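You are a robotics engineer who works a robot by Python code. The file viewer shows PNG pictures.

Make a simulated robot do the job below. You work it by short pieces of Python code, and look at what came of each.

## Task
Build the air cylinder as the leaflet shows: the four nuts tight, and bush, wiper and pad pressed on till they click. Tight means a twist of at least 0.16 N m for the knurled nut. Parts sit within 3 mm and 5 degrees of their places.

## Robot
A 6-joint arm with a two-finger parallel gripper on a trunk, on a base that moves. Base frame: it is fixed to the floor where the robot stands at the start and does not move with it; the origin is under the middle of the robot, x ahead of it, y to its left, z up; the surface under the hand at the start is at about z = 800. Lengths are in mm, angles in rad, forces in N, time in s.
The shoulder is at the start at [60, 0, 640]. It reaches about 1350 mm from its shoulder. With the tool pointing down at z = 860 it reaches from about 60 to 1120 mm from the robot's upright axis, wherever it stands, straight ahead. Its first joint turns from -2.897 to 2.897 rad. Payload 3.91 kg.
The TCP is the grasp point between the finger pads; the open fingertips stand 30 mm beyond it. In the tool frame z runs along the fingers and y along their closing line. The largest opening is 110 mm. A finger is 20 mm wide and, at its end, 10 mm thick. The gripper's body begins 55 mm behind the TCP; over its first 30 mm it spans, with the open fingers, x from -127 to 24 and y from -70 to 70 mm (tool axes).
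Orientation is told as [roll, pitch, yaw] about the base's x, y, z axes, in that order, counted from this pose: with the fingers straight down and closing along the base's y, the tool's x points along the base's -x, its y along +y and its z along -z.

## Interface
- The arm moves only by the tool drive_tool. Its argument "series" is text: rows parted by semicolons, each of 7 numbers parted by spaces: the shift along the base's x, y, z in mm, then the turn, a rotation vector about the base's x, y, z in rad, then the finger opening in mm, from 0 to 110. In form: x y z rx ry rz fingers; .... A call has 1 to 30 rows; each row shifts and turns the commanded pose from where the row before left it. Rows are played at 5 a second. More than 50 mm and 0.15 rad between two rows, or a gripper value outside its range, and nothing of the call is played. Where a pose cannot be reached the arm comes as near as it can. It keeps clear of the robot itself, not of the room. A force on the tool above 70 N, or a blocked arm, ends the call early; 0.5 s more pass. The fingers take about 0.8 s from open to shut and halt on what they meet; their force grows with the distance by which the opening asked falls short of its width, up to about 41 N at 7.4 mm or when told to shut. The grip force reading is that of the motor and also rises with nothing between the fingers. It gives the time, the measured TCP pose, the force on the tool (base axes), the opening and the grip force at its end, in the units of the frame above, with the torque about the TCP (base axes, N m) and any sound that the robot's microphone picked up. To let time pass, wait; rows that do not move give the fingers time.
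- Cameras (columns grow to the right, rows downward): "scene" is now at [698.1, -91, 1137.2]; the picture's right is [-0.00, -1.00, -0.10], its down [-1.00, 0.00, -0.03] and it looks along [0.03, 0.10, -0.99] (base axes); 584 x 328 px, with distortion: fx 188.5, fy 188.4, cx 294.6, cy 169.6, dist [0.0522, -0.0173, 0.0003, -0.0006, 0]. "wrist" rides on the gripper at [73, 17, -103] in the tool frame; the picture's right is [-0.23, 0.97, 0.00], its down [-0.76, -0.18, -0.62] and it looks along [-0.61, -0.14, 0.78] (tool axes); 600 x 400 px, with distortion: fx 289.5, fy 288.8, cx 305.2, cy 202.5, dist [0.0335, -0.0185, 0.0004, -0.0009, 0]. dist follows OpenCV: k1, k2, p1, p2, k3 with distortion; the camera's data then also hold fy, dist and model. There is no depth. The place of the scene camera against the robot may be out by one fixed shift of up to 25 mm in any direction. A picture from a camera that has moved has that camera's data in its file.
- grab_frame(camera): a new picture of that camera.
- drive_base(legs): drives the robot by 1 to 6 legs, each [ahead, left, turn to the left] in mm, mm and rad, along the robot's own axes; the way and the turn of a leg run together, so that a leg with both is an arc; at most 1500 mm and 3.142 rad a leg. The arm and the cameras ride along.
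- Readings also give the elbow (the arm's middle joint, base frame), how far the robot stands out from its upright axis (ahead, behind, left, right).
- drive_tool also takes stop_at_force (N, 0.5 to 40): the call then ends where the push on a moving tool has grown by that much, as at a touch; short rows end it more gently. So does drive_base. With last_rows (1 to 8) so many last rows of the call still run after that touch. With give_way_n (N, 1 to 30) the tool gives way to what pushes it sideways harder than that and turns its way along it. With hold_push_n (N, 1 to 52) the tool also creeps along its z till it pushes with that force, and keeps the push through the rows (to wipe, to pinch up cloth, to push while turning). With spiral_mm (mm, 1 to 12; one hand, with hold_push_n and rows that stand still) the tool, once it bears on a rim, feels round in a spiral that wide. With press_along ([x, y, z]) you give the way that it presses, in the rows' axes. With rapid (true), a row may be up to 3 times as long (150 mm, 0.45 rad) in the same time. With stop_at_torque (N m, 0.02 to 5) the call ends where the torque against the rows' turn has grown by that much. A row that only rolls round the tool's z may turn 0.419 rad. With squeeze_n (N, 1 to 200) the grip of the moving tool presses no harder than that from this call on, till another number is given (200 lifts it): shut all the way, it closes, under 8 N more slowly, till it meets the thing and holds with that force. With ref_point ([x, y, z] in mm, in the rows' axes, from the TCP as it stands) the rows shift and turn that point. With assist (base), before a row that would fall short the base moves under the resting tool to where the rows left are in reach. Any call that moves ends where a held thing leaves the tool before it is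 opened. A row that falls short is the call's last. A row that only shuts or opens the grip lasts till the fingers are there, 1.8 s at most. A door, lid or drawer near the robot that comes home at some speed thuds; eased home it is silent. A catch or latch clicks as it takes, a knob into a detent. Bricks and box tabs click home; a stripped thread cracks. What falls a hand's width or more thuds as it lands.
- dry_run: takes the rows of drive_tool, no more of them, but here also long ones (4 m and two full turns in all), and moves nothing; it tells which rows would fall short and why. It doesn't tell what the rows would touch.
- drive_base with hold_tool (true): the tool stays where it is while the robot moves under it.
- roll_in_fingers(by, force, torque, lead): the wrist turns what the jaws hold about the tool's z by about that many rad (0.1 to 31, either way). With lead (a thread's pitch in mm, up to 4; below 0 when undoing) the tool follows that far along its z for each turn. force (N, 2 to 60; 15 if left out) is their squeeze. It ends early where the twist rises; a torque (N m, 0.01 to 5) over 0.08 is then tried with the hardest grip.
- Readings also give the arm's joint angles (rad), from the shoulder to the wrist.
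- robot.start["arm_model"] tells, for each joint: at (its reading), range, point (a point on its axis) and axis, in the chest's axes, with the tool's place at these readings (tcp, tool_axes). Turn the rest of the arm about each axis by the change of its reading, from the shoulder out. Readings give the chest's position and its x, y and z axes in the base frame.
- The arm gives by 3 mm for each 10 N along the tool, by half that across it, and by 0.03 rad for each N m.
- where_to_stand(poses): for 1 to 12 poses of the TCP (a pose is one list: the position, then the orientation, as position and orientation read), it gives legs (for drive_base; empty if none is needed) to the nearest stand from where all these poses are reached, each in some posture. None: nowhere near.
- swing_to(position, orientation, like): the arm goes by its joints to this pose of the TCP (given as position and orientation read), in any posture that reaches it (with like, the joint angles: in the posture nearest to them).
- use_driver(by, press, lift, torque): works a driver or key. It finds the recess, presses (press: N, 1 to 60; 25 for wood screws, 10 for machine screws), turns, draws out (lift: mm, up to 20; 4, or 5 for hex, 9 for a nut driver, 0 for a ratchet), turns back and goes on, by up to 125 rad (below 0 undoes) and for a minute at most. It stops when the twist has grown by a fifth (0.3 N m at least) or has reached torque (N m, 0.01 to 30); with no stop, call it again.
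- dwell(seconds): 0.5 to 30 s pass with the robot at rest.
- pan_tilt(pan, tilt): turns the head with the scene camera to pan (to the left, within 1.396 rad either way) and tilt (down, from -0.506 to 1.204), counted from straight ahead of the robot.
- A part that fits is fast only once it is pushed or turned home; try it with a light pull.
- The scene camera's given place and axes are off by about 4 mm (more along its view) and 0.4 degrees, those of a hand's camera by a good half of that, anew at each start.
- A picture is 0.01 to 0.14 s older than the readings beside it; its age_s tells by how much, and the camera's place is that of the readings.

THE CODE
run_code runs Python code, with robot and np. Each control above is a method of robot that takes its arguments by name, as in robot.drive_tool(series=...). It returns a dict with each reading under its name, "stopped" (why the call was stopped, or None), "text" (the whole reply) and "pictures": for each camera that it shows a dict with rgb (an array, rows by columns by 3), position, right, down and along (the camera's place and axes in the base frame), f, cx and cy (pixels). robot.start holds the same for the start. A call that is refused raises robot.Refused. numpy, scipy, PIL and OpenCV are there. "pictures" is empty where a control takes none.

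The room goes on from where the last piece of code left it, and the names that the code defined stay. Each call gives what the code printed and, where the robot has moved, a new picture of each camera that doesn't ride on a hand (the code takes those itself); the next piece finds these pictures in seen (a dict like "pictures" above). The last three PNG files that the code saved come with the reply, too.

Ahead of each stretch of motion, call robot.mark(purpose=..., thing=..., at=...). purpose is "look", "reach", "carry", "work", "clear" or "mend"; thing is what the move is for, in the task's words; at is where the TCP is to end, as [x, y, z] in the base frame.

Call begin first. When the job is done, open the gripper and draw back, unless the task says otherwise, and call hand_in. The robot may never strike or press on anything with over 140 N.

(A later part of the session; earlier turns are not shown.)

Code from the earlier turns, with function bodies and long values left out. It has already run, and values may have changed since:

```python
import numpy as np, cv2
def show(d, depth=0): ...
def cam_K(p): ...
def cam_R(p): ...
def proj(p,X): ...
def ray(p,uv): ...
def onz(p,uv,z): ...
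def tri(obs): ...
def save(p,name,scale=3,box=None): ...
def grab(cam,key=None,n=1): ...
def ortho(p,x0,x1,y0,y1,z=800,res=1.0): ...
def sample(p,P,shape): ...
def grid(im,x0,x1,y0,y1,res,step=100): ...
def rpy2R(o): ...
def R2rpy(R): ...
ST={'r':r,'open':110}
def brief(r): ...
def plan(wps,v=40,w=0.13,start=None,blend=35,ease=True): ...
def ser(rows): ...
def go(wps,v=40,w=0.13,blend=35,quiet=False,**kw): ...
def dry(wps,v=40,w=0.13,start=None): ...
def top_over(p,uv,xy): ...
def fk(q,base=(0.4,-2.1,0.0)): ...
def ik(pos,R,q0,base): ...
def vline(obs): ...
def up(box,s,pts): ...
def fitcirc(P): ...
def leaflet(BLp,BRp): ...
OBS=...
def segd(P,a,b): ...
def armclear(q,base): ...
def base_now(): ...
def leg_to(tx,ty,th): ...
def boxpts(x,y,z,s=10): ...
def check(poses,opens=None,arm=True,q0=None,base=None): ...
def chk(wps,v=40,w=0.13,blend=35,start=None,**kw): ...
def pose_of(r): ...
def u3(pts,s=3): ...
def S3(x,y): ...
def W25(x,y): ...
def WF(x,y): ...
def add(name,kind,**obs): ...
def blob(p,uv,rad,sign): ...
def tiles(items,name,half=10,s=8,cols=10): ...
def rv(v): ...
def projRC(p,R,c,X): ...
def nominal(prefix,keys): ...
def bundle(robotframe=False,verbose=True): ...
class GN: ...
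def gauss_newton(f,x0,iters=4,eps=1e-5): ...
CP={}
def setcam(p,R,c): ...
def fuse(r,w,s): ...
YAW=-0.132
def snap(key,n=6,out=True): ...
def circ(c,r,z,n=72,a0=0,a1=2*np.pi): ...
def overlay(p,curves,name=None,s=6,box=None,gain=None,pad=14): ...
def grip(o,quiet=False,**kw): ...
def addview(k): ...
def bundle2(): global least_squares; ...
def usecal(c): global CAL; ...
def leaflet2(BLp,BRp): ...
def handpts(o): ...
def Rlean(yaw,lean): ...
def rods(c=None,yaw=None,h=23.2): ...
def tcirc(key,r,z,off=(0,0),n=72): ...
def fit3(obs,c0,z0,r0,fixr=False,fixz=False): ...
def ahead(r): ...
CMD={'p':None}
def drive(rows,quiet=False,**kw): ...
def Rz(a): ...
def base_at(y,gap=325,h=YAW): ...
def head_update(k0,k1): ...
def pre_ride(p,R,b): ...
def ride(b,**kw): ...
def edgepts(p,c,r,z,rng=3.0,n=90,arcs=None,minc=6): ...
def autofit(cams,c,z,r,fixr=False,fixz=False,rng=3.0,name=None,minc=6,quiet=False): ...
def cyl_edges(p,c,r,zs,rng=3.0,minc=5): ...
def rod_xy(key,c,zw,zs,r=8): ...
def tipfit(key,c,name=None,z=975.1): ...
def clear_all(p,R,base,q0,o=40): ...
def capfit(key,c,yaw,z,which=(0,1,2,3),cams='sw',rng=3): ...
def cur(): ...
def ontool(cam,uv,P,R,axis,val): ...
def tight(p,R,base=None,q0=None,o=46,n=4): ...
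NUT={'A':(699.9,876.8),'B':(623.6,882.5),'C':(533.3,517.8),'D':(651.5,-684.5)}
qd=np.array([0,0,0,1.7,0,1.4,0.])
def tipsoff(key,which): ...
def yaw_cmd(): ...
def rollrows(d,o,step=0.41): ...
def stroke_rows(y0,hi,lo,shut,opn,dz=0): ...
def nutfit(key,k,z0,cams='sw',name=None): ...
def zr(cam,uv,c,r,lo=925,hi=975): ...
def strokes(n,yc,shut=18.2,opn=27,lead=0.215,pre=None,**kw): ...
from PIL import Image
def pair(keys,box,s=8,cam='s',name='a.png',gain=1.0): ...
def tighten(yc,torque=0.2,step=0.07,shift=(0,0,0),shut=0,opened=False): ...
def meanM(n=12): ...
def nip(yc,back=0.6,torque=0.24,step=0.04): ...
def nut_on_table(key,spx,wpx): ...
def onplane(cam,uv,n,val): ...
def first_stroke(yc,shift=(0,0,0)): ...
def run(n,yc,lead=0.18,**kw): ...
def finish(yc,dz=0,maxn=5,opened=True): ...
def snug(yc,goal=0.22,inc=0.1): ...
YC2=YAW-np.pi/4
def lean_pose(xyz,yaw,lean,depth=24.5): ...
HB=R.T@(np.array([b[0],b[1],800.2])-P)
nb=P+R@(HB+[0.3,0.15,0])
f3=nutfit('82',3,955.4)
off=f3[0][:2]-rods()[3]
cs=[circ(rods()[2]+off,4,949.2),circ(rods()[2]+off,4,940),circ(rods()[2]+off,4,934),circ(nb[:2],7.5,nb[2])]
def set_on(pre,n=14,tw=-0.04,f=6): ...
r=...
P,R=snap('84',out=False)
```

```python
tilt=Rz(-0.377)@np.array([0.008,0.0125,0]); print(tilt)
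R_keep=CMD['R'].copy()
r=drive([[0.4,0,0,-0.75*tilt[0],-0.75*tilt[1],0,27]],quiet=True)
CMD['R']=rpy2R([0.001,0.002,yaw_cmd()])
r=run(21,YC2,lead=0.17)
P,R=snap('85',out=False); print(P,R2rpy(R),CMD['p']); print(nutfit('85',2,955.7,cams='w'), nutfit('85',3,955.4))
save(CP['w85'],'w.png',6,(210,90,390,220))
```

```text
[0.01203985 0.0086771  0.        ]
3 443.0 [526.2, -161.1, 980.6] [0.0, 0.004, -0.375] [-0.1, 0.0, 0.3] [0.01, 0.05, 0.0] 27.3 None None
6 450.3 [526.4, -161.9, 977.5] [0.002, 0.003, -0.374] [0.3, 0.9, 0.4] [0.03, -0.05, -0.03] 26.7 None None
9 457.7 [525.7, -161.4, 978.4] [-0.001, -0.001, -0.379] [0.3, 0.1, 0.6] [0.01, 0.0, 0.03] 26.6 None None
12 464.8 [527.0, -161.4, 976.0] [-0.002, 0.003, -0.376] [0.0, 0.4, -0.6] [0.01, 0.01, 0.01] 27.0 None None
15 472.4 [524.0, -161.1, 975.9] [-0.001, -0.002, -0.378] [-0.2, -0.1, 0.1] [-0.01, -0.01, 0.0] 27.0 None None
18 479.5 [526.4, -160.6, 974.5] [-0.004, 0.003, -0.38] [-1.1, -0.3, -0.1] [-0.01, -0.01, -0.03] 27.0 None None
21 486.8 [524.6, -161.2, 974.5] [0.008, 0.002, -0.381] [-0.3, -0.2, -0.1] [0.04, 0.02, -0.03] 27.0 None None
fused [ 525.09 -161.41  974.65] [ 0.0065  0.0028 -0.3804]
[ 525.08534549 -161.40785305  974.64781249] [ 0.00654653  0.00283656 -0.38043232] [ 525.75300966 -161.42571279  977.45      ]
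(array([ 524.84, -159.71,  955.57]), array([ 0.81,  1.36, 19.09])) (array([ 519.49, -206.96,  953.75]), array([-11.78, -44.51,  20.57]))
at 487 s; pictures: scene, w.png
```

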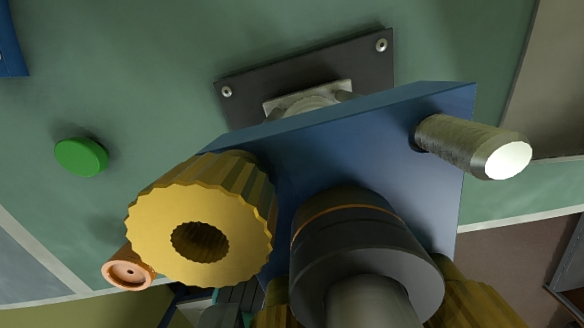

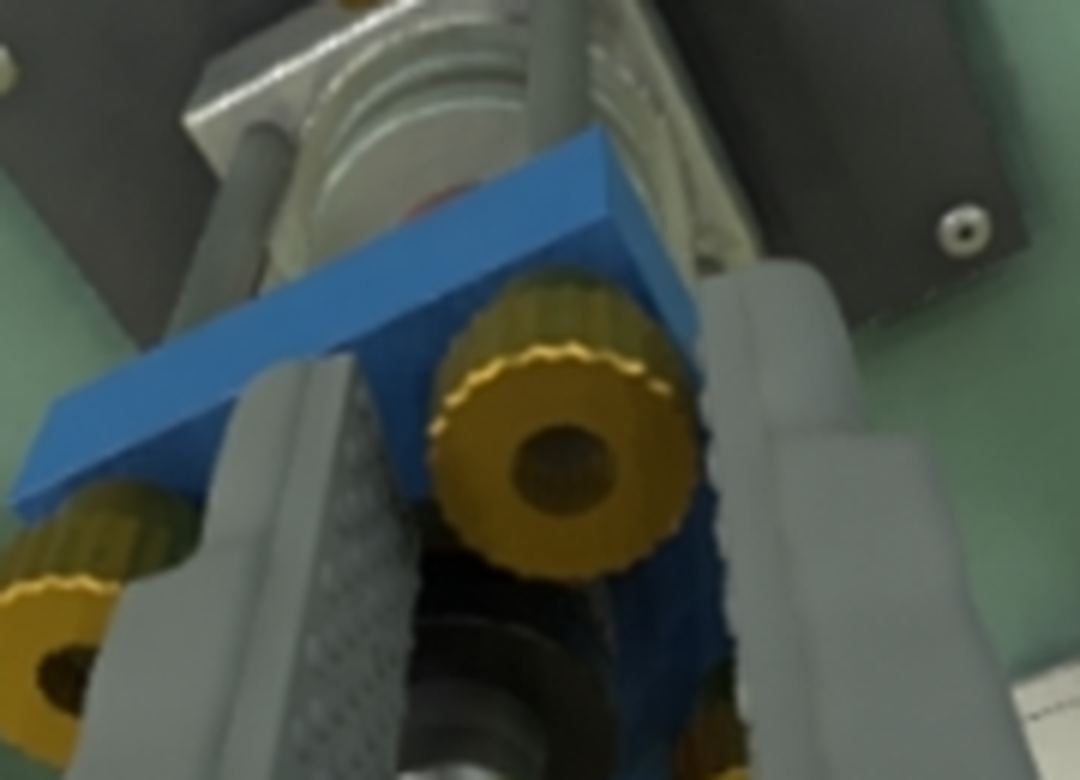

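```python
drive([[-0.3,1.1,1.5,0,0,0,27]],quiet=True)
r=finish(YC2)
if (r['stopped'] or r['moment'][2]>0.13) and not r.get('heard') and r['moment'][2]<0.22:
    r=snug(YC2,goal=0.215,inc=0.11)
```

```text
t 489.2 pos [525.4, -160.6, 976.1] ori [0.004, 0.004, -0.724] F [-1.1, 0.4, 1.2] M [0.03, -0.04, -0.09] w 21.0 g 40.6 stop stopped in row 5: the torque grew by the amount asked; the commanded pose is now the measured one
    joint angles: [0.55, -0.202, 0.0, 1.946, 0.003, 1.401, 0.037]
    joints allow a turn about the tool's z of: [2.967, -2.967]
    stopped in row 5: the torque grew by the amount asked; the commanded pose is now the measured one
  snug 490.2 -0.824 [-0.03, 0.05, 0.22] [-0.3, -0.5, 0.4] None None
at 490 s; pictures: scene
```

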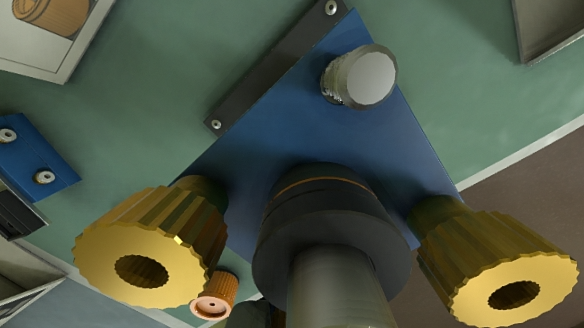

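```python
r=snug(YC2,goal=0.2,inc=0.08)
for y_ in [-900,-1000,-1100,-1200,-1300,-1380]:
    bs=base_at(y_,322)
    for yaw,lean in [(YAW,0.0),(YAW+0.6,0.0),(YAW,0.3),(YAW+0.5,0.3)]:
        p_,R_=lean_pose([*NUT['D'],816],yaw,lean,28)
        print(y_,round(yaw-YAW,2),lean,tight(p_,R_,base=bs,q0=qd,o=30,n=3))
print({k:(np.round(np.min(v,0)),np.round(np.max(v,0))) for k,v in OBS.items()})
```

```text
snug 491.0 -0.905 [-0.04, -0.04, 0.16] [0.6, -1.3, 1.3] None None
  snug 491.7 -0.99 [-0.02, -0.01, 0.12] [-1.1, -0.5, 0.7] None None
  snug 492.7 -1.065 [-0.07, -0.03, 0.14] [-2.6, -0.3, 0.1] None None
  snug 493.4 -1.139 [-0.06, 0.04, 0.29] [-2.2, -1.6, -0.6] None None
-900 0.0 0.0 (array([-0.47,  0.17,  0.  ,  1.8 ,  0.  ,  1.18,  0.47]), 0.0, [('fore-air', 4), ('cam-air', 84), ('wrist-air', 88)])
-900 0.6 0.0 (array([-0.47,  0.17,  0.  ,  1.8 ,  0.  ,  1.18, -0.13]), 0.0, [('fore-air', 4), ('wrist-air', 76), ('cam-air', 84)])
-900 0.0 0.3 (array([-0.43,  0.27,  0.  ,  1.68,  0.12,  1.47,  0.4 ]), 0.0, [('fore-air', 20), ('head-table', 61), ('head-wall', 83)])
-900 0.5 0.3 (array([-0.47,  0.29,  0.  ,  1.66, -0.01,  1.49, -0.03]), 0.0, [('fore-air', 16), ('head-table', 61), ('head-wall', 84)])
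-1000 0.0 0.0 (array([-0.59,  0.25,  0.  ,  1.69,  0.  ,  1.2 ,  0.59]), 0.0, [('fore-air', 5), ('cam-air', 84), ('wrist-air', 88)])
-1000 0.6 0.0 (array([-0.59,  0.25,  0.  ,  1.69,  0.  ,  1.2 , -0.01]), 0.0, [('fore-air', 5), ('wrist-air', 76), ('cam-air', 84)])
-1000 0.0 0.3 (array([-0.54,  0.35,  0.  ,  1.57,  0.16,  1.48,  0.51]), 0.0, [('fore-air', 18), ('head-table', 61), ('head-wall', 83)])
-1000 0.5 0.3 (array([-0.59,  0.37,  0.  ,  1.54,  0.03,  1.53,  0.08]), 0.0, [('fore-air', 14), ('head-table', 61), ('head-wall', 84)])
-1100 0.0 0.0 (array([-0.7 ,  0.35,  0.  ,  1.55,  0.  ,  1.24,  0.7 ]), 0.0, [('fore-air', 3), ('cam-air', 84), ('wrist-air', 88)])
-1100 0.6 0.0 (array([-0.7 ,  0.35,  0.  ,  1.55,  0.  ,  1.24,  0.1 ]), 0.0, [('fore-air', 3), ('wrist-air', 76), ('cam-air', 84)])
-1100 0.0 0.3 (array([-0.65,  0.45,  0.  ,  1.43,  0.18,  1.51,  0.62]), 0.0, [('fore-air', 20), ('head-table', 61), ('head-wall', 83)])
-1100 0.5 0.3 (array([-0.69,  0.47,  0.  ,  1.39,  0.06,  1.58,  0.18]), 0.0, [('fore-air', 8), ('head-table', 61), ('elb-air', 80)])
-1200 0.0 0.0 (array([-0.79,  0.47,  0.  ,  1.37,  0.  ,  1.3 ,  0.79]), 0.0, [('fore-air', 1), ('cam-air', 84), ('wrist-air', 88)])
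-1200 0.6 0.0 (array([-0.79,  0.47,  0.  ,  1.37,  0.  ,  1.3 ,  0.19]), 0.0, [('fore-air', 1), ('wrist-air', 76), ('cam-air', 84)])
-1200 0.0 0.3 (array([-0.74,  0.56,  0.  ,  1.24,  0.2 ,  1.57,  0.71]), 0.0, [('fore-air', 27), ('head-table', 61), ('head-wall', 83)])
-1200 0.5 0.3 (array([-0.77,  0.59,  0.  ,  1.19,  0.08,  1.65,  0.27]), 0.0, [('fore-air', 7), ('head-table', 61), ('elb-air', 80)])
-1300 0.0 0.0 (array([-0.87,  0.61,  0.  ,  1.14,  0.  ,  1.39,  0.87]), 0.0, [('fore-air', 3), ('cam-air', 84), ('wrist-air', 88)])
-1300 0.6 0.0 (array([-0.87,  0.61,  0.  ,  1.14,  0.  ,  1.39,  0.27]), 0.0, [('fore-air', 3), ('wrist-air', 76), ('cam-air', 84)])
-1300 0.0 0.3 (array([-0.81,  0.71,  0.  ,  0.99,  0.22,  1.65,  0.81]), 0.0, [('fore-air', 40), ('head-table', 61), ('upper-edge', 71)])
-1300 0.5 0.3 (array([-0.84,  0.75,  0.  ,  0.91,  0.1 ,  1.76,  0.35]), 0.0, [('fore-air', 19), ('head-table', 61), ('upper-edge', 63)])
-1380 0.0 0.0 (array([-0.92,  0.75,  0.  ,  0.9 ,  0.  ,  1.5 ,  0.92]), 0.0, [('fore-air', 10), ('upper-edge', 76), ('cam-air', 84)])
-1380 0.6 0.0 (array([-0.92,  0.75,  0.  ,  0.9 ,  0.  ,  1.5 ,  0.32]), 0.0, [('fore-air', 10), ('wrist-air', 76), ('upper-edge', 76)])
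-1380 0.0 0.3 (array([-0.87,  0.87,  0.  ,  0.7 ,  0.23,  1.77,  0.89]), 0.0, [('upper-edge', 33), ('fore-air', 57), ('head-table', 61)])
-1380 0.5 0.3 (array([-0.89,  0.94,  0.  ,  0.55,  0.12,  1.92,  0.42]), 0.0, [('upper-edge', 13), ('fore-air', 44), ('head-table', 61)])
{'left': (array([634., 154., 803.]), array([ 877.,  595., 1066.])), 'signal': (array([ 654., -508.,  803.]), array([ 858.,  -72., 1066.])), 'air': (array([ 341., -776.,  803.]), array([ 590., -335., 1066.])), 'srod': (array([634., 560., 800.]), array([ 634.,  560., 1030.])), 'edge': (array([  231., -1300.,   760.]), array([530., 950., 800.])), 'cyl': (array([ 519., -212.,  835.]), array([ 571., -159.,  975.]))}
at 493 s; pictures: scene
```

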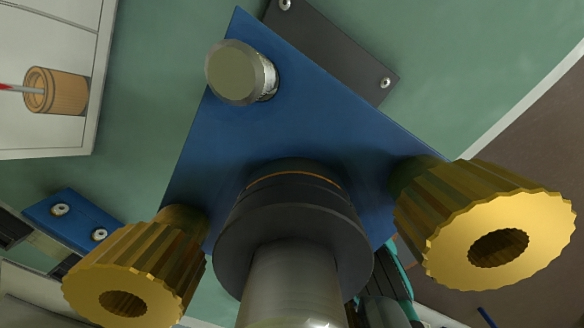

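```python
res=[]
for y_ in [-600,-700,-800,-900,-1000,-1100,-1200]:
    bs=base_at(y_,322); best=[]
    for dy in [-0.9,-0.6,-0.3,0]:
        for lean in [0.3,0.4,0.5]:
            p_,R_=lean_pose([*NUT['D'],816.5],YAW+dy,lean,26)
            q,e,d=tight(p_,R_,base=bs,q0=qd,o=30,n=2)
            best.append((d[0][1],dy,lean,d))
    best.sort(key=lambda t:-t[0]); print(y_,best[:2], [b_ for b_ in best if b_[2]==0.3][:1])
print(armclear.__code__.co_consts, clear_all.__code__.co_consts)
```

```text
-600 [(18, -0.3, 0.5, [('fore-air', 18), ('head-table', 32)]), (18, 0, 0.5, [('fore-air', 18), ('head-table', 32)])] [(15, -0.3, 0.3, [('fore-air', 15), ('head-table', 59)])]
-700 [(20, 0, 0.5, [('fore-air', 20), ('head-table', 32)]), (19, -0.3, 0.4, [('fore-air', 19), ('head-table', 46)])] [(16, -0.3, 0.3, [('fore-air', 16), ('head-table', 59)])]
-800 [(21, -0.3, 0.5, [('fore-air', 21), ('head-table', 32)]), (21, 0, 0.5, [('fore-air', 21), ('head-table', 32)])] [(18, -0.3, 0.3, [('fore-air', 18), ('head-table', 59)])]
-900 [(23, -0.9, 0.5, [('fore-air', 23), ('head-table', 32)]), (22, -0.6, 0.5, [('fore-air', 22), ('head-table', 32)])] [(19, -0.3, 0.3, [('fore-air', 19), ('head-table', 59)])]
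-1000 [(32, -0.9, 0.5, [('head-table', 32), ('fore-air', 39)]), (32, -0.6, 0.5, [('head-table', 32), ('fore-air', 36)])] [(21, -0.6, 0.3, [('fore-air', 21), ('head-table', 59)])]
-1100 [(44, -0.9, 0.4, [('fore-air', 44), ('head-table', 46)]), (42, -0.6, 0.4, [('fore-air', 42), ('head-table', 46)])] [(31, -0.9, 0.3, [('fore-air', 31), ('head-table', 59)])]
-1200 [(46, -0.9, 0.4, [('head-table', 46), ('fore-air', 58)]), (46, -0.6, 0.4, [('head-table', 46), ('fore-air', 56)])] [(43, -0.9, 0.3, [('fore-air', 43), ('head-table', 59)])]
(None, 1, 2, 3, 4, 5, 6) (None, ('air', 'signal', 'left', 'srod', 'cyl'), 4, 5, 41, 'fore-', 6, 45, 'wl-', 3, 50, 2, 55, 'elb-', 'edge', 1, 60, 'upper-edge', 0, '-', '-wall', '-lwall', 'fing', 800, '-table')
at 493 s; pictures: none, as the robot has not moved
```

```python
def seen_in(X,margin=15):
    out=[]
    for k,c in CP.items():
        try:
            d=(np.array(X)-c['position']); 
            if d@c['along']<=0: continue
            if (d@c['along'])/np.linalg.norm(d)<0.45: continue
            uv=proj(c,np.array([X],float))[0]; h,w=c['rgb'].shape[:2]
            if margin<uv[0]<w-margin and margin<uv[1]<h-margin and not (k[0]=='w' and uv[1]>260): out.append((k,int(np.linalg.norm(d)),uv.round().astype(int).tolist()))
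        except Exception as e: pass
    return out
print('floor',[o for o in seen_in([-67,-1300,0])][:40])
print('D',[o for o in seen_in([700,-780,800]) if CP[o[0]]['position'][1]<-400 or CP[o[0]]['position'][2]>1200][:30])
for uv in [(1507,735),(1390,932),(1752,800)]: print(onz(CP['s49'],S3(*uv),0)[0].round())
```

```text
floor [('s1', 1786, [475, 174]), ('s3', 1772, [289, 238]), ('s5', 1674, [445, 306]), ('s7', 2389, [552, 270]), ('s8', 2404, [552, 272]), ('s12', 1736, [473, 161]), ('s13', 1660, [498, 172]), ('s14', 1588, [512, 179]), ('s15', 1641, [499, 174]), ('s19', 1708, [240, 198]), ('s20', 1636, [239, 209]), ('s21', 1707, [260, 235]), ('s23', 1707, [260, 235]), ('s24', 1585, [435, 148]), ('s25', 1414, [469, 172]), ('s26', 1389, [475, 177]), ('s27', 1646, [499, 150]), ('s28', 1634, [501, 151]), ('s29', 1601, [511, 156]), ('s30', 1601, [510, 155]), ('s31', 1517, [245, 273]), ('s32', 1499, [242, 277]), ('s33', 1673, [234, 258]), ('s34', 1663, [233, 260]), ('s35', 1662, [233, 260]), ('s36', 1659, [233, 260]), ('s37', 1659, [233, 260]), ('s38', 1631, [232, 267]), ('s39', 1629, [232, 267]), ('s40', 1926, [420, 295]), ('s41', 1901, [422, 301]), ('s42', 1645, [499, 176]), ('s43', 1645, [499, 176]), ('s44', 1627, [503, 177]), ('s45', 1603, [508, 180]), ('s46', 1652, [561, 171]), ('s49', 1652, [498, 172]), ('s50', 1613, [509, 178]), ('s51', 1615, [508, 177]), ('s52', 1895, [187, 299])]
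D [('w4', 699, [254, 119]), ('s4', 555, [349, 153]), ('w5', 641, [170, 118]), ('s5', 525, [417, 184]), ('w12', 803, [77, 223]), ('w24', 507, [203, 122]), ('s24', 391, [407, 70]), ('w25', 301, [70, 223]), ('w26', 277, [23, 257])]
[ -677. -1500.     0.]
[-1472. -1409.     0.]
[-1021. -2226.     0.]
at 493 s; pictures: none, as the robot has not moved
```

```python
b2=base_at(-1100,322); print(b2)
pD,RD=lean_pose([*NUT['D'],816.5],YAW-0.8,0.4,26)
hd=np.array([pD+RD@np.array([x_,y_,-55]) for x_,y_ in [(24,-62),(24,62),(-30,62),(-127,40),(-127,-40),(-30,-62)]])
print(hd.round())
def drawon(key,curves,name,s=3):
    c=CP[key]; im=Image.fromarray(c['rgb']).resize((c['rgb'].shape[1]*s,c['rgb'].shape[0]*s),Image.BICUBIC)
    from PIL import ImageDraw
    d=ImageDraw.Draw(im)
    for cv_ in curves:
        cv_=np.array(cv_,float); ok=((cv_-c['position'])@c['along'])/np.linalg.norm(cv_-c['position'],axis=1)>0.4
        for u,v in (proj(c,cv_[ok])+0.5)*s if ok.any() else []: d.ellipse([u-2,v-2,u+2,v+2],fill=(255,0,255))
    im.save(name)
foot=np.concatenate([np.linspace(hd[i],hd[(i+1)%6],10) for i in range(6)]); foot[:,2]=800
drawon('s24',[foot,circ(b2[:2],305,0)],'a.png'); drawon('s5',[foot,circ(b2[:2],305,0)],'b.png'); drawon('s33',[circ(b2[:2],305,0),circ(b2[:2],305,250)],'c.png')
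```

```text
(-64.30000000000001, -1100, -0.132)
[[ 607. -729.  900.]
 [ 707. -655.  900.]
 [ 737. -695.  879.]
 [ 772. -780.  842.]
 [ 708. -828.  842.]
 [ 637. -769.  879.]]
at 493 s; pictures: a.png, b.png, c.png
```

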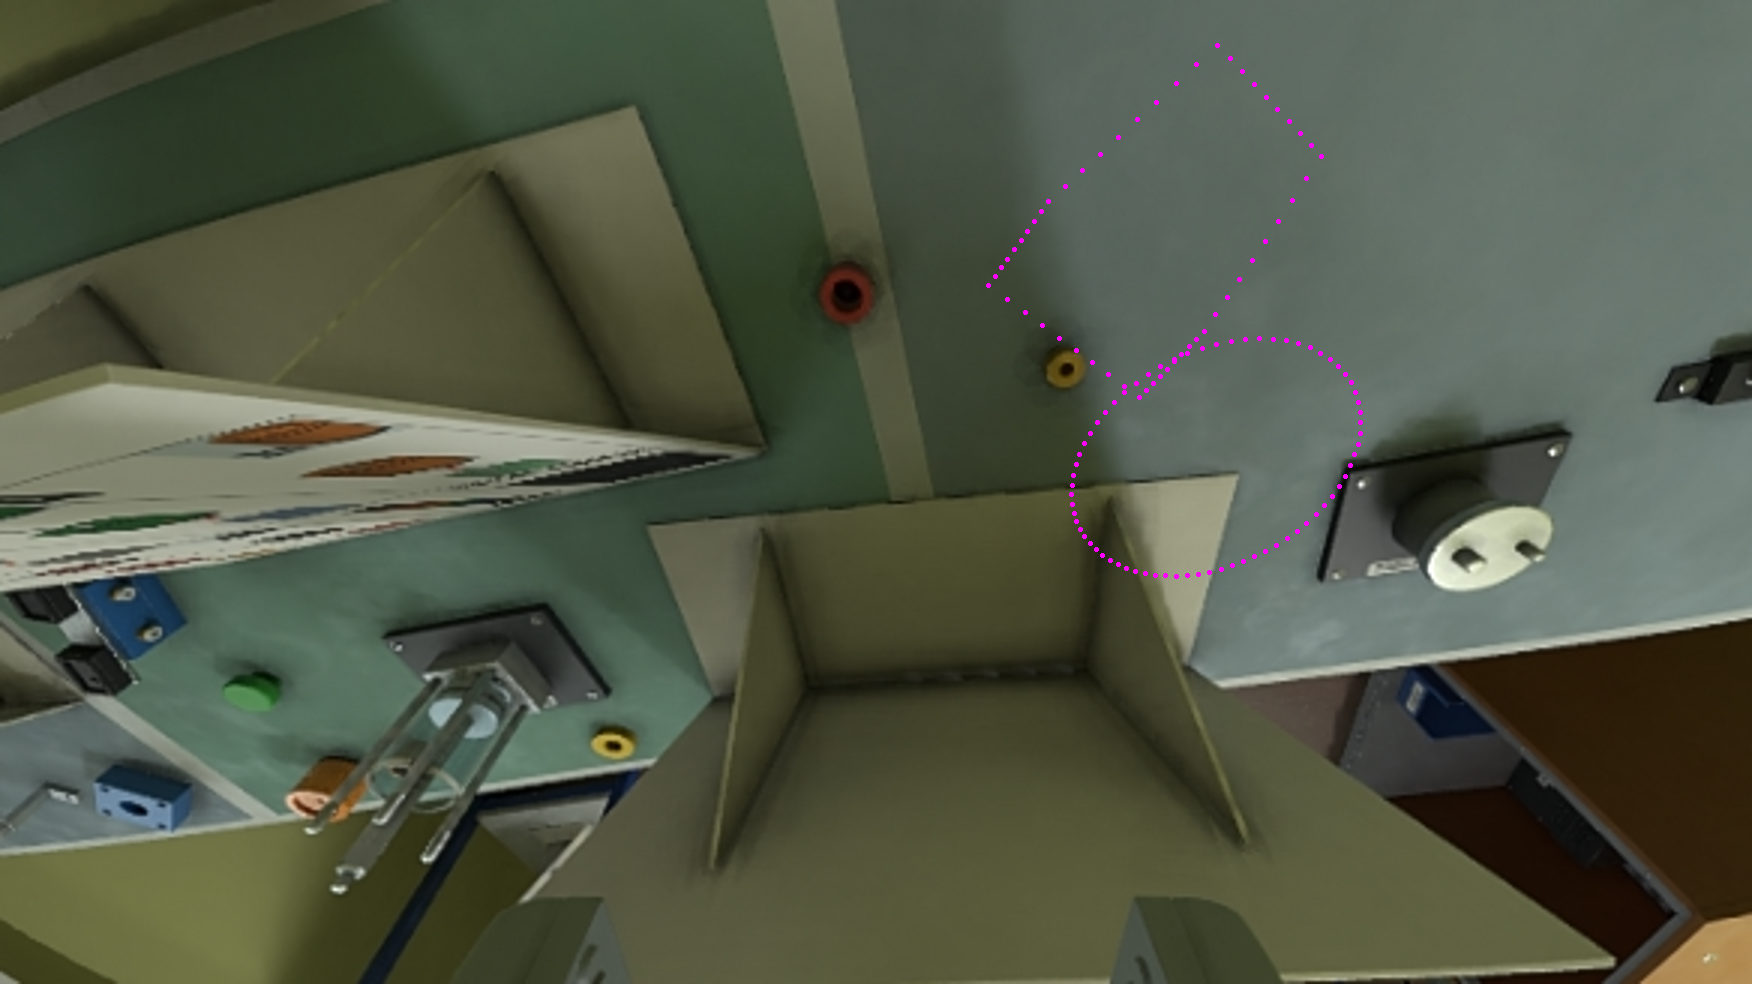

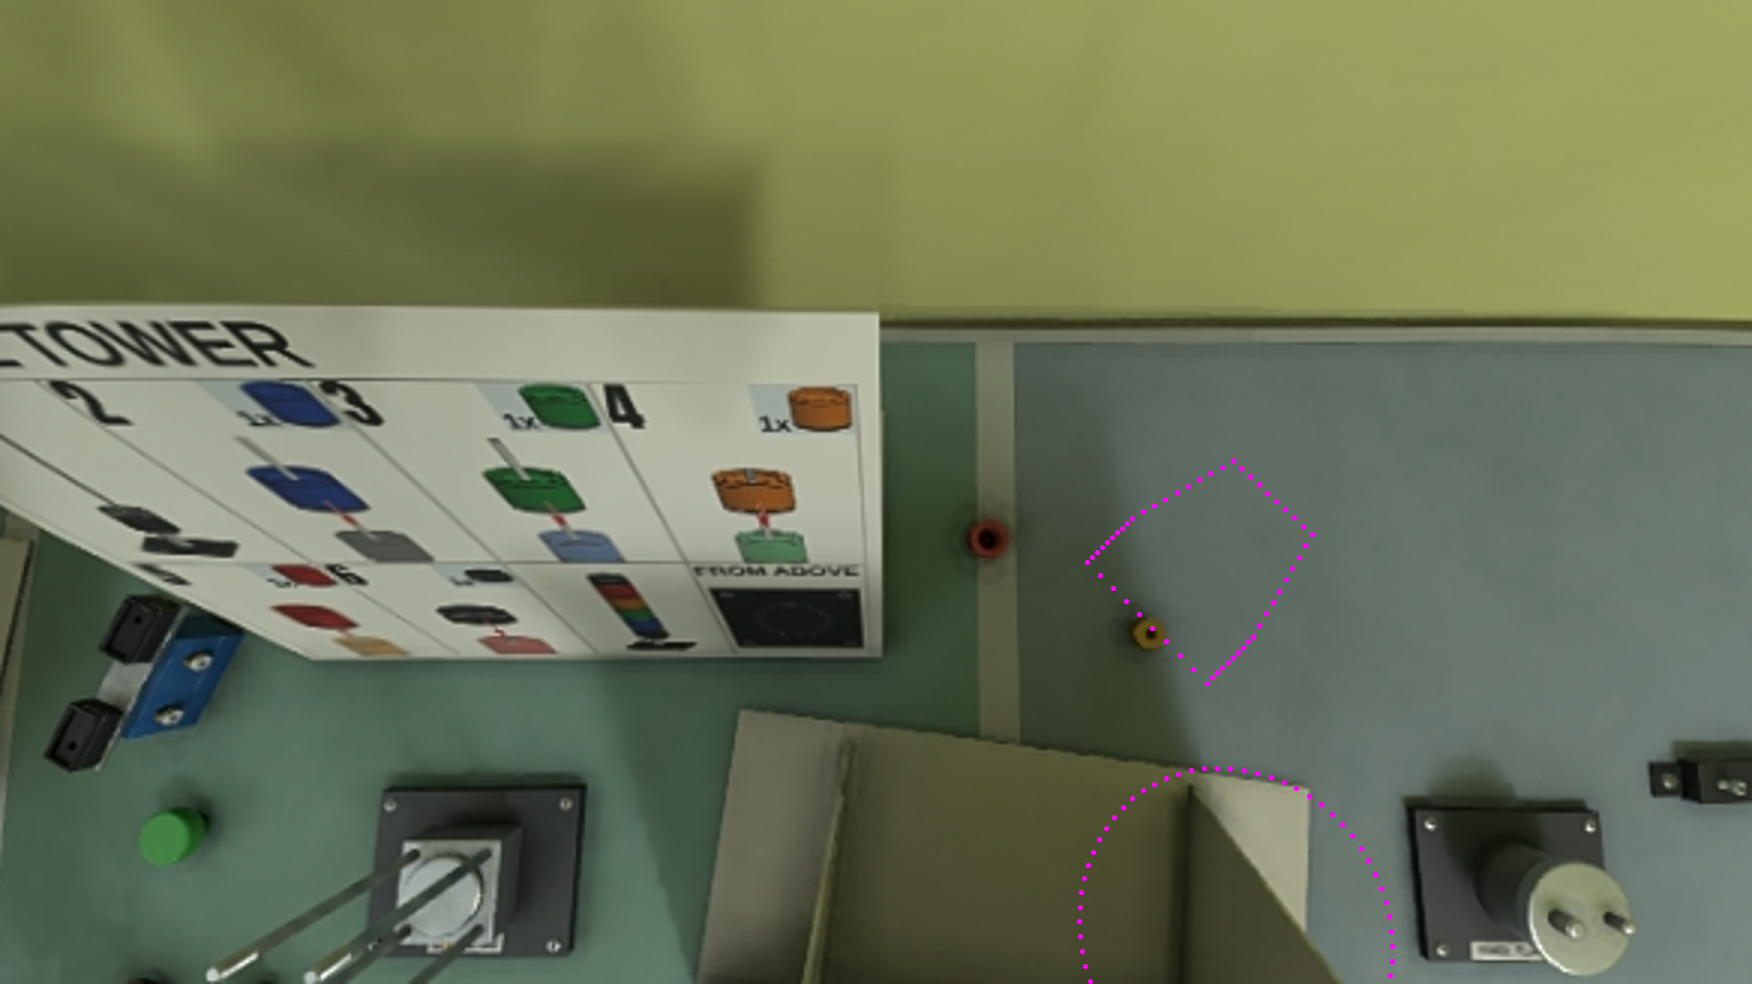

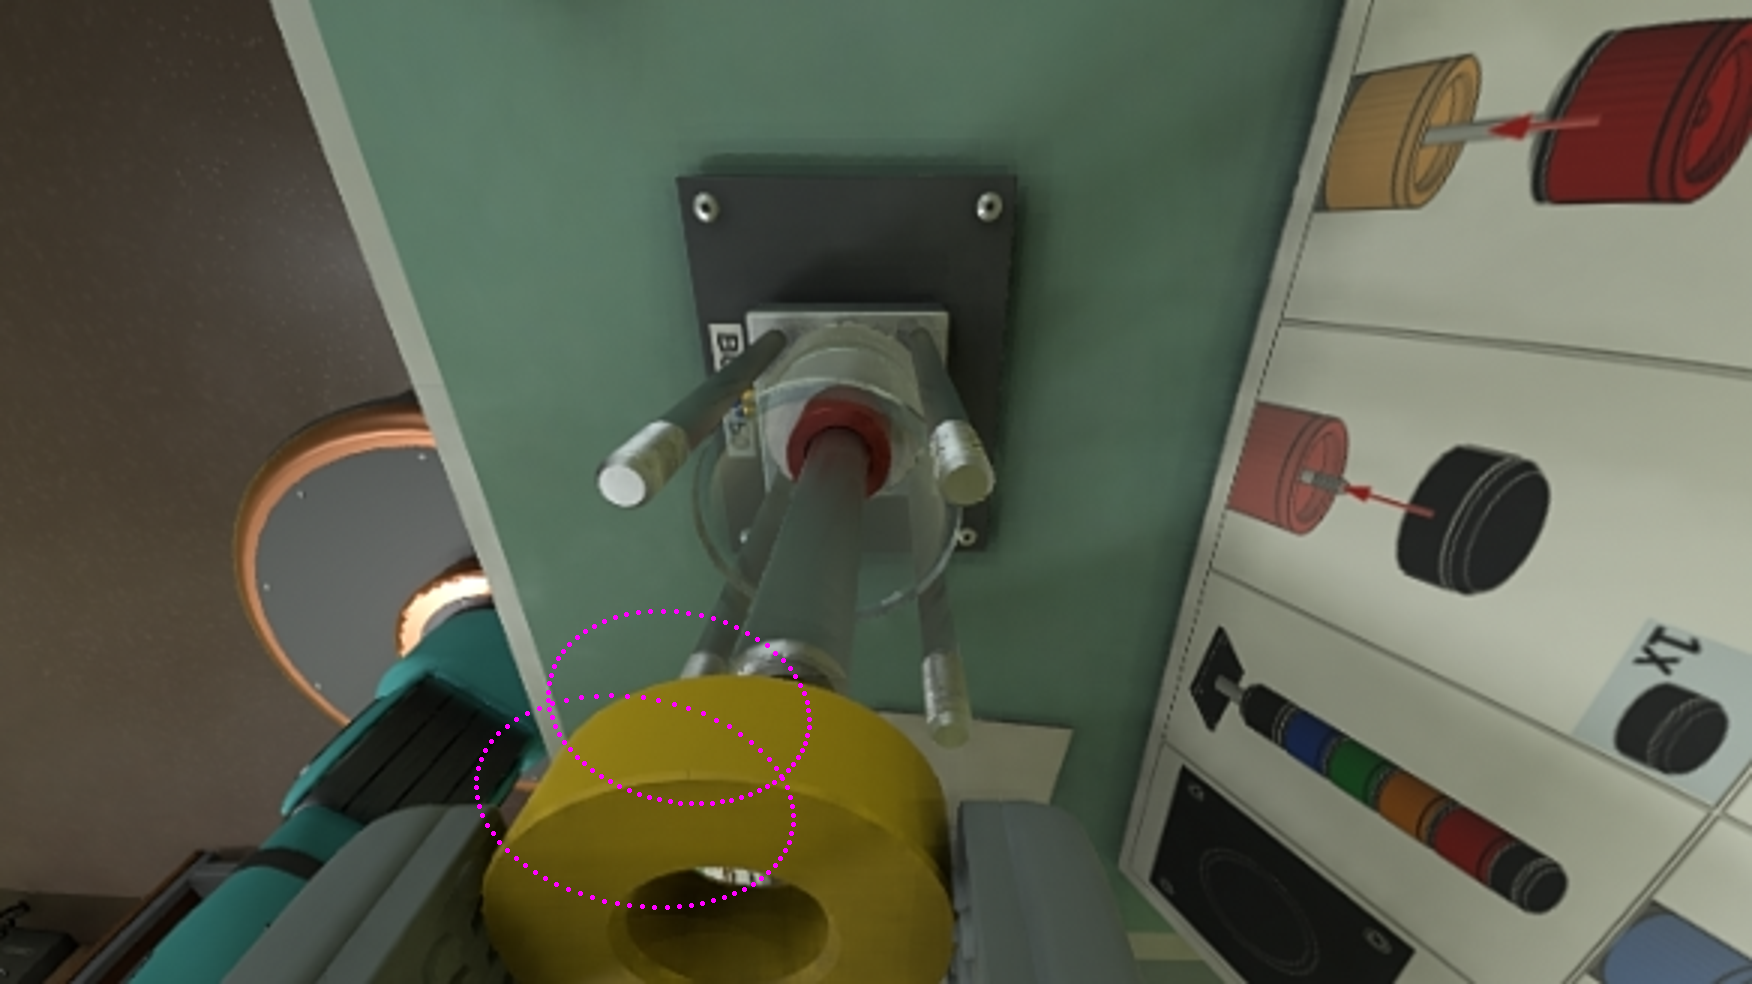

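```python
print(tri([(CP['s24'],S3(1470,562)),(CP['s5'],S3(1575,930))]))
cv_=[circ(b2[:2],305,0),circ(b2[:2],305,250),circ(base_at(-600,322)[:2],305,0)]
drawon('s3',cv_,'a.png'); drawon('s21',cv_,'b.png'); drawon('s40',cv_,'c.png')
for k in ['s3','s21','s40']: print(CP[k]['position'].round())
```

```text
(array([ 448.38244334, -896.97722947,  852.26732701]), [1.48, 1.48])
[ 695. -197. 1161.]
[ 573. -132. 1068.]
[576. 286. 885.]
at 493 s; pictures: a.png, b.png, c.png
```

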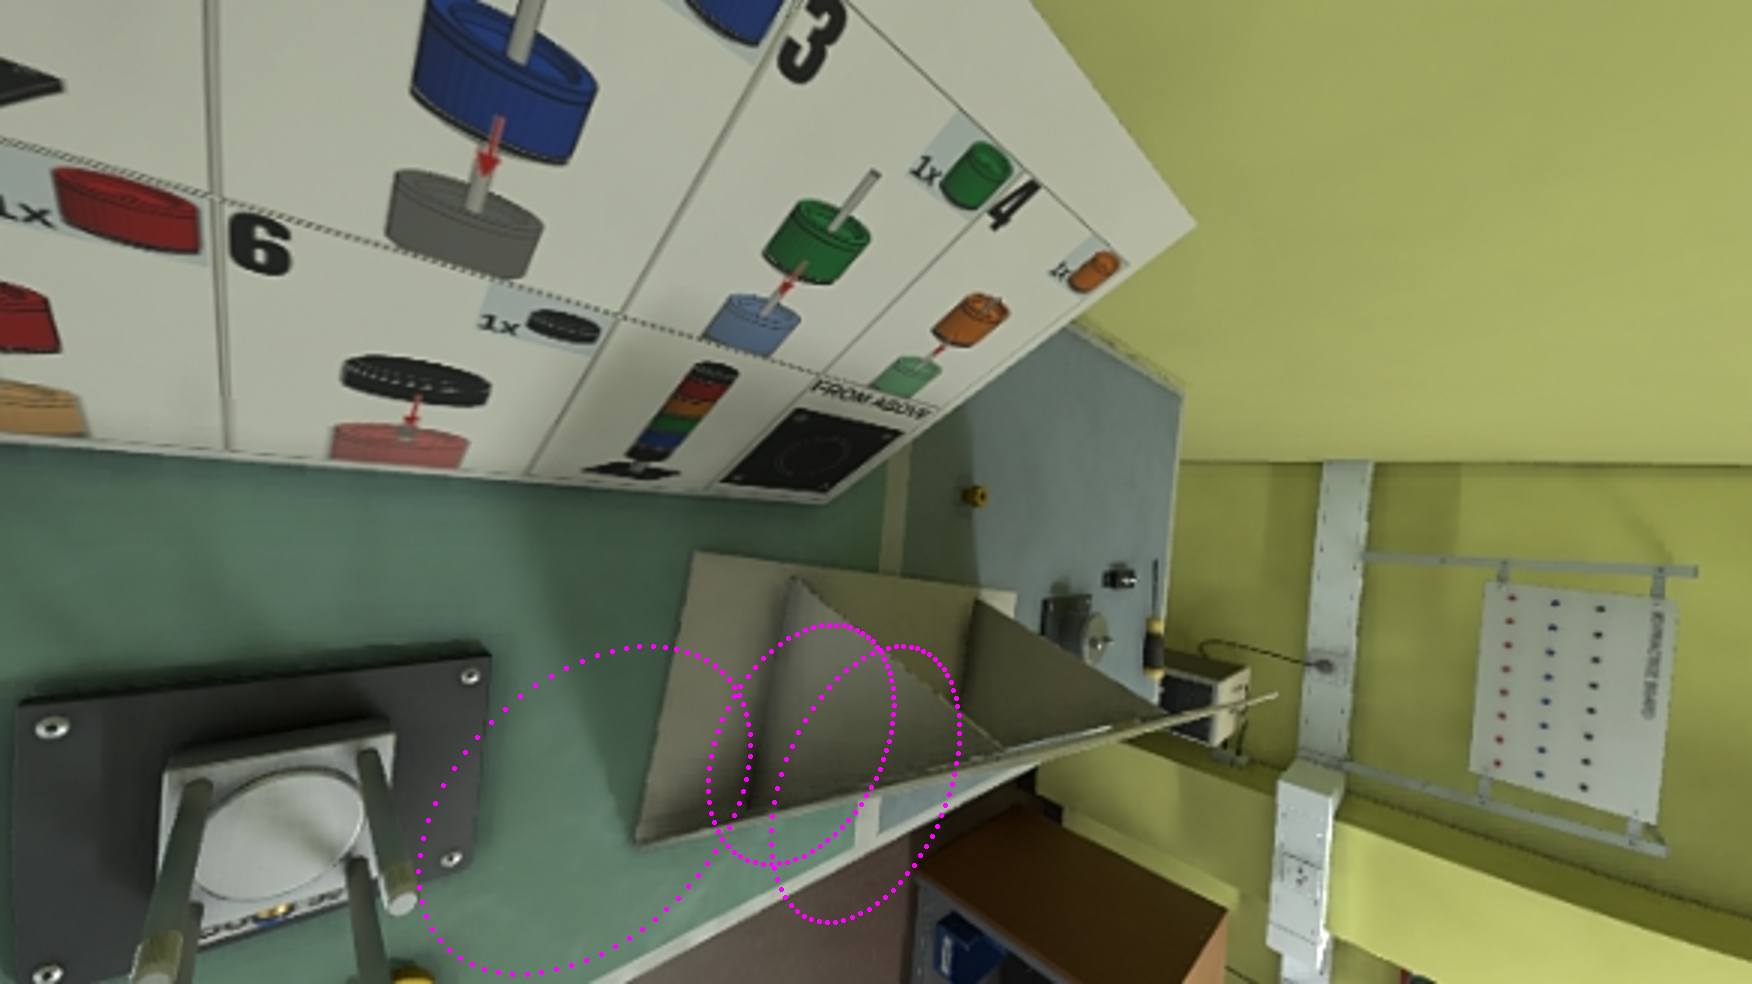

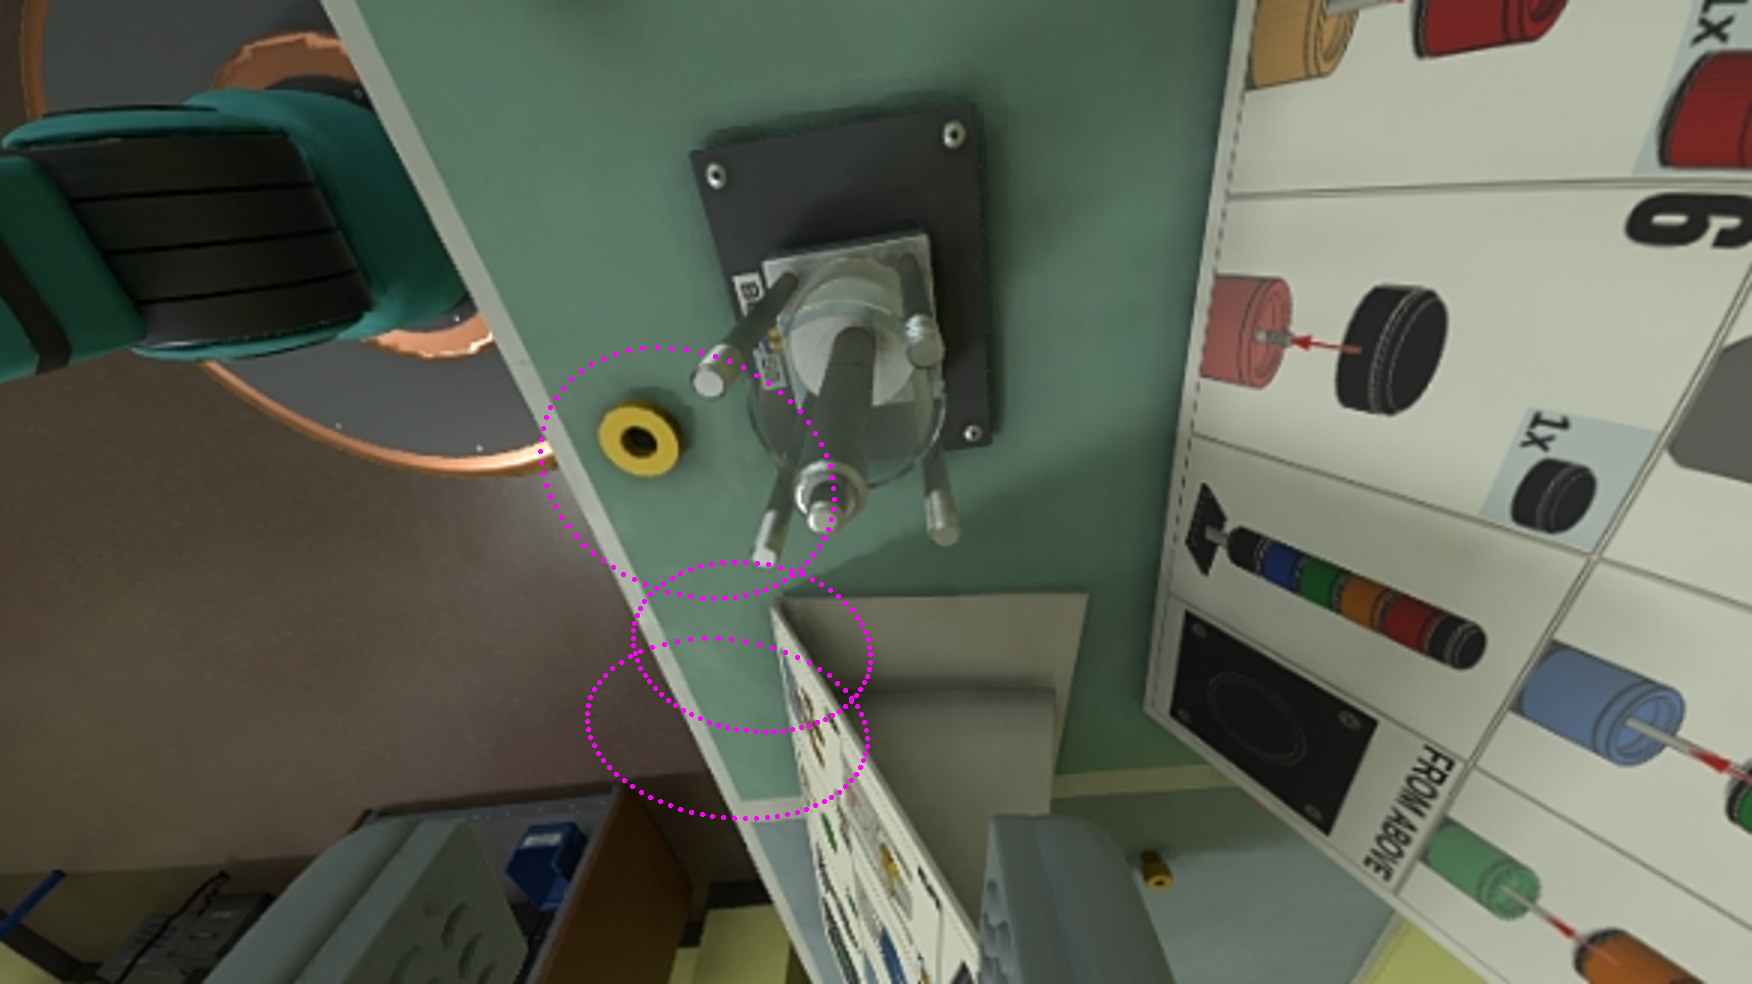

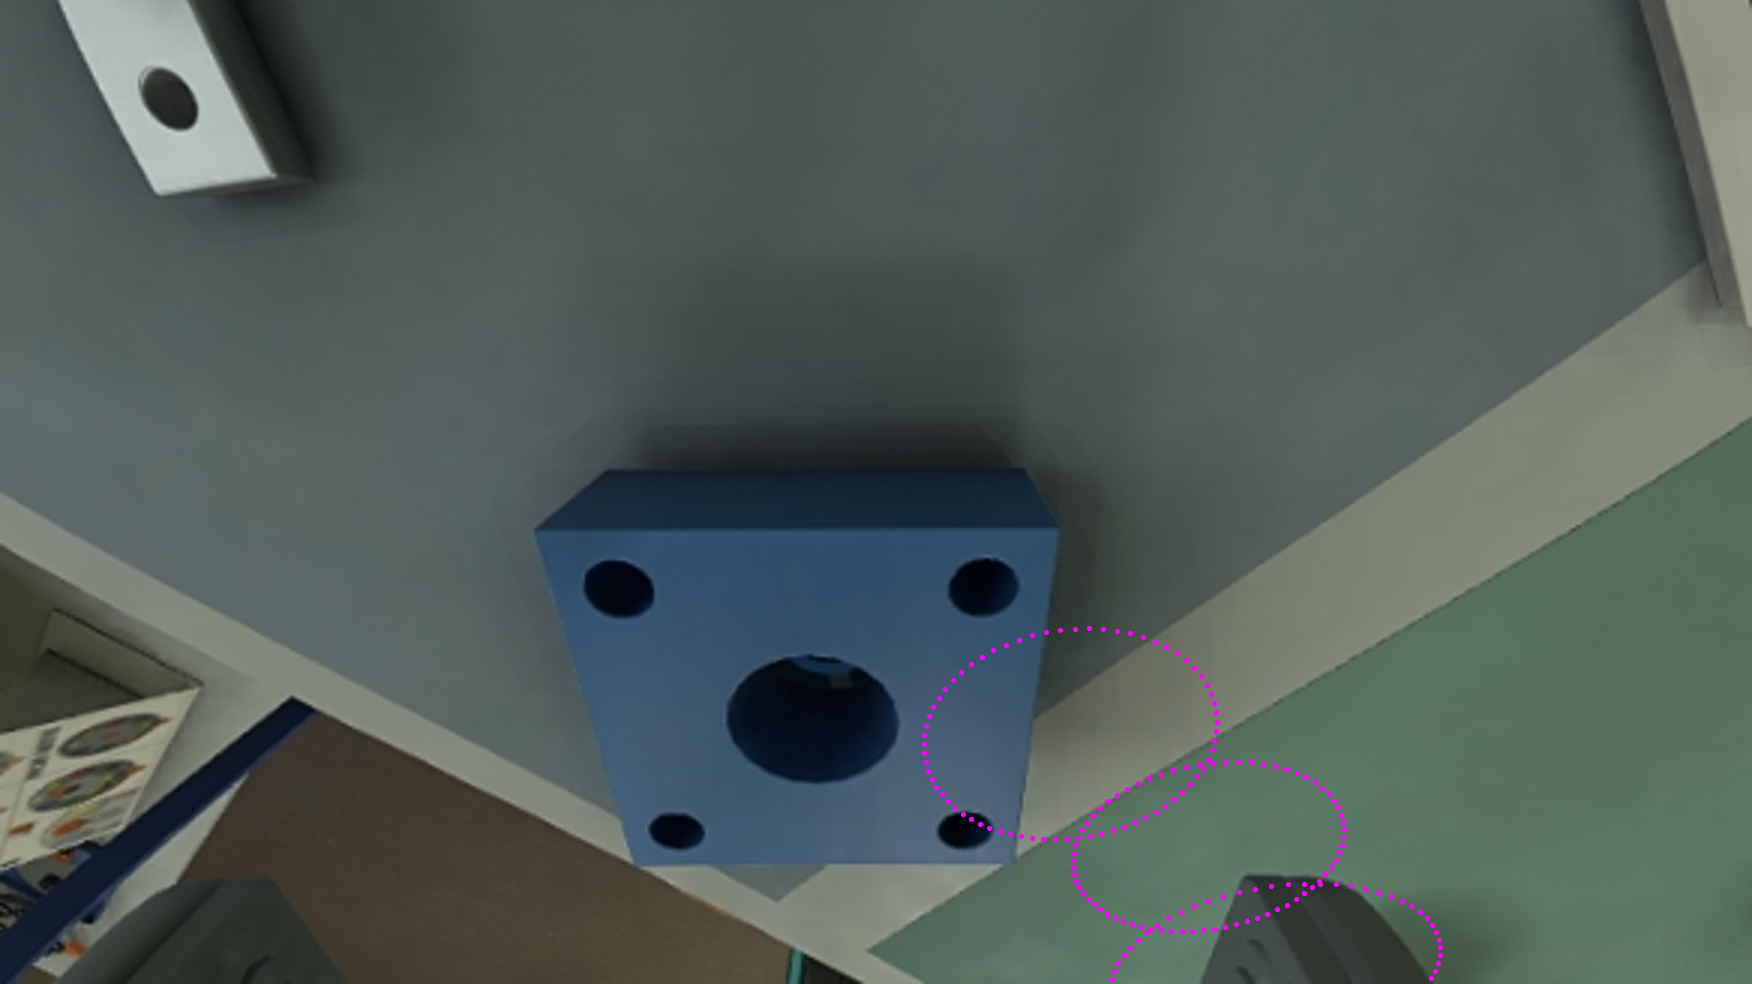

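```python
pp,Rp=cur()
pD,RD=lean_pose([*NUT['D'],816.5],YAW-0.8,0.4,26)
pH=pD+np.array([8,-12,295])
bm=base_at(-400,323); b0=base_now()
print(b0,bm,pD,pH)
pS=pH-np.array([bm[0]-b0[0],bm[1]-b0[1],0]); print(pS)
ST['open']=29
wps=[([pp[0],pp[1],1050],Rp,30),(pS,RD,34)]
rows=chk(wps,v=42,blend=40)
ST['open']=0
for t in np.linspace(0,1,6):
    bs=np.array(b0)+t*(np.array(bm)-np.array(b0)); print('ride',tight(pS+t*(pH-pS),RD,base=bs,q0=qd,o=34,n=2))
for t in np.linspace(0,1,6):
    bs=np.array(bm)+t*(np.array(b2)-np.array(bm)); print('held',tight(pH,RD,base=bs,q0=qd,o=34,n=2))
for t in np.linspace(0,1,6):
    print('down',tight(pH+t*(pD-pH),RD,base=b2,q0=qd,o=34,n=3))
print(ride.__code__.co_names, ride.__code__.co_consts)
```

```text
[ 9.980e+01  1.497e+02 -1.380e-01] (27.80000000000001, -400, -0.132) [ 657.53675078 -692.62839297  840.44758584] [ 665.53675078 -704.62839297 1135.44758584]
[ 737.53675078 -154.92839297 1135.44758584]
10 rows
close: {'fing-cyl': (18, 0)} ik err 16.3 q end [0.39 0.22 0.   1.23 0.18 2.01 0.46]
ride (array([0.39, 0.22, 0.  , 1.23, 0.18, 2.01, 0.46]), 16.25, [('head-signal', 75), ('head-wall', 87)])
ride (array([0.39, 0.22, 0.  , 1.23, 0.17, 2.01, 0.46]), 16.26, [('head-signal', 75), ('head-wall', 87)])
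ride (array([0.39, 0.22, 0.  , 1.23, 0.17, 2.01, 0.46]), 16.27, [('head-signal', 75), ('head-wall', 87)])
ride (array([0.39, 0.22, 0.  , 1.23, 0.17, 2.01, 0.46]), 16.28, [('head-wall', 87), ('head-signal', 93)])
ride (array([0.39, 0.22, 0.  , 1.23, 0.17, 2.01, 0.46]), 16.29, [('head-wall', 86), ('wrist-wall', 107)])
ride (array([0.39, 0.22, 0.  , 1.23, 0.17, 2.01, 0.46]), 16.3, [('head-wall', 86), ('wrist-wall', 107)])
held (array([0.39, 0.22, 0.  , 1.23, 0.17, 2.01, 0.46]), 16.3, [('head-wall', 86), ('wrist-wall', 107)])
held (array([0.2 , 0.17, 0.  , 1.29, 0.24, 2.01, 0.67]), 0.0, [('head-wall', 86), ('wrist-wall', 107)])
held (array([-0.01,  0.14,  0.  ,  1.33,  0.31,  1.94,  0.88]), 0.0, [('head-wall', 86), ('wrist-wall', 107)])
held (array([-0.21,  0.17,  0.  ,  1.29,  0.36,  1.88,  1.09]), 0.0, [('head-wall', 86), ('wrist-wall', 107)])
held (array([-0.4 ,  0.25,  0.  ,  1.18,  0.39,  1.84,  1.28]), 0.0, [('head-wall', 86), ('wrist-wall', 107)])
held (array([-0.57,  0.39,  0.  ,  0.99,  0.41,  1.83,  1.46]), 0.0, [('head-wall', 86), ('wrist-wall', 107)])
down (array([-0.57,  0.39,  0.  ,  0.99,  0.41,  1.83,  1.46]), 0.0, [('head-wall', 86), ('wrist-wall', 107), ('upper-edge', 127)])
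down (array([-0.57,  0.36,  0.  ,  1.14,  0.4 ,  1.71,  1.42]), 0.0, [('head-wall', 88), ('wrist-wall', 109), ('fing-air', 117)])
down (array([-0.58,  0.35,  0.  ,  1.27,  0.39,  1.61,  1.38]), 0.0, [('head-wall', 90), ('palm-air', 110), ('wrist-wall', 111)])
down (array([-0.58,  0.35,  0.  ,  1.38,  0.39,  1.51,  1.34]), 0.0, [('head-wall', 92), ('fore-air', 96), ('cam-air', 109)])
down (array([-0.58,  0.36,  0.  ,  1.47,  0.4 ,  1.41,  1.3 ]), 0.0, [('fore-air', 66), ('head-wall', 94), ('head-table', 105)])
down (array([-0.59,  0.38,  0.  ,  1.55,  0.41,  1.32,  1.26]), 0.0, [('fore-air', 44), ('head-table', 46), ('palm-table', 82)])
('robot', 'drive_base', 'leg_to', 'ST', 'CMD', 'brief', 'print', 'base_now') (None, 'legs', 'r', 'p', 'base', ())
at 493 s; pictures: none, as the robot has not moved
```

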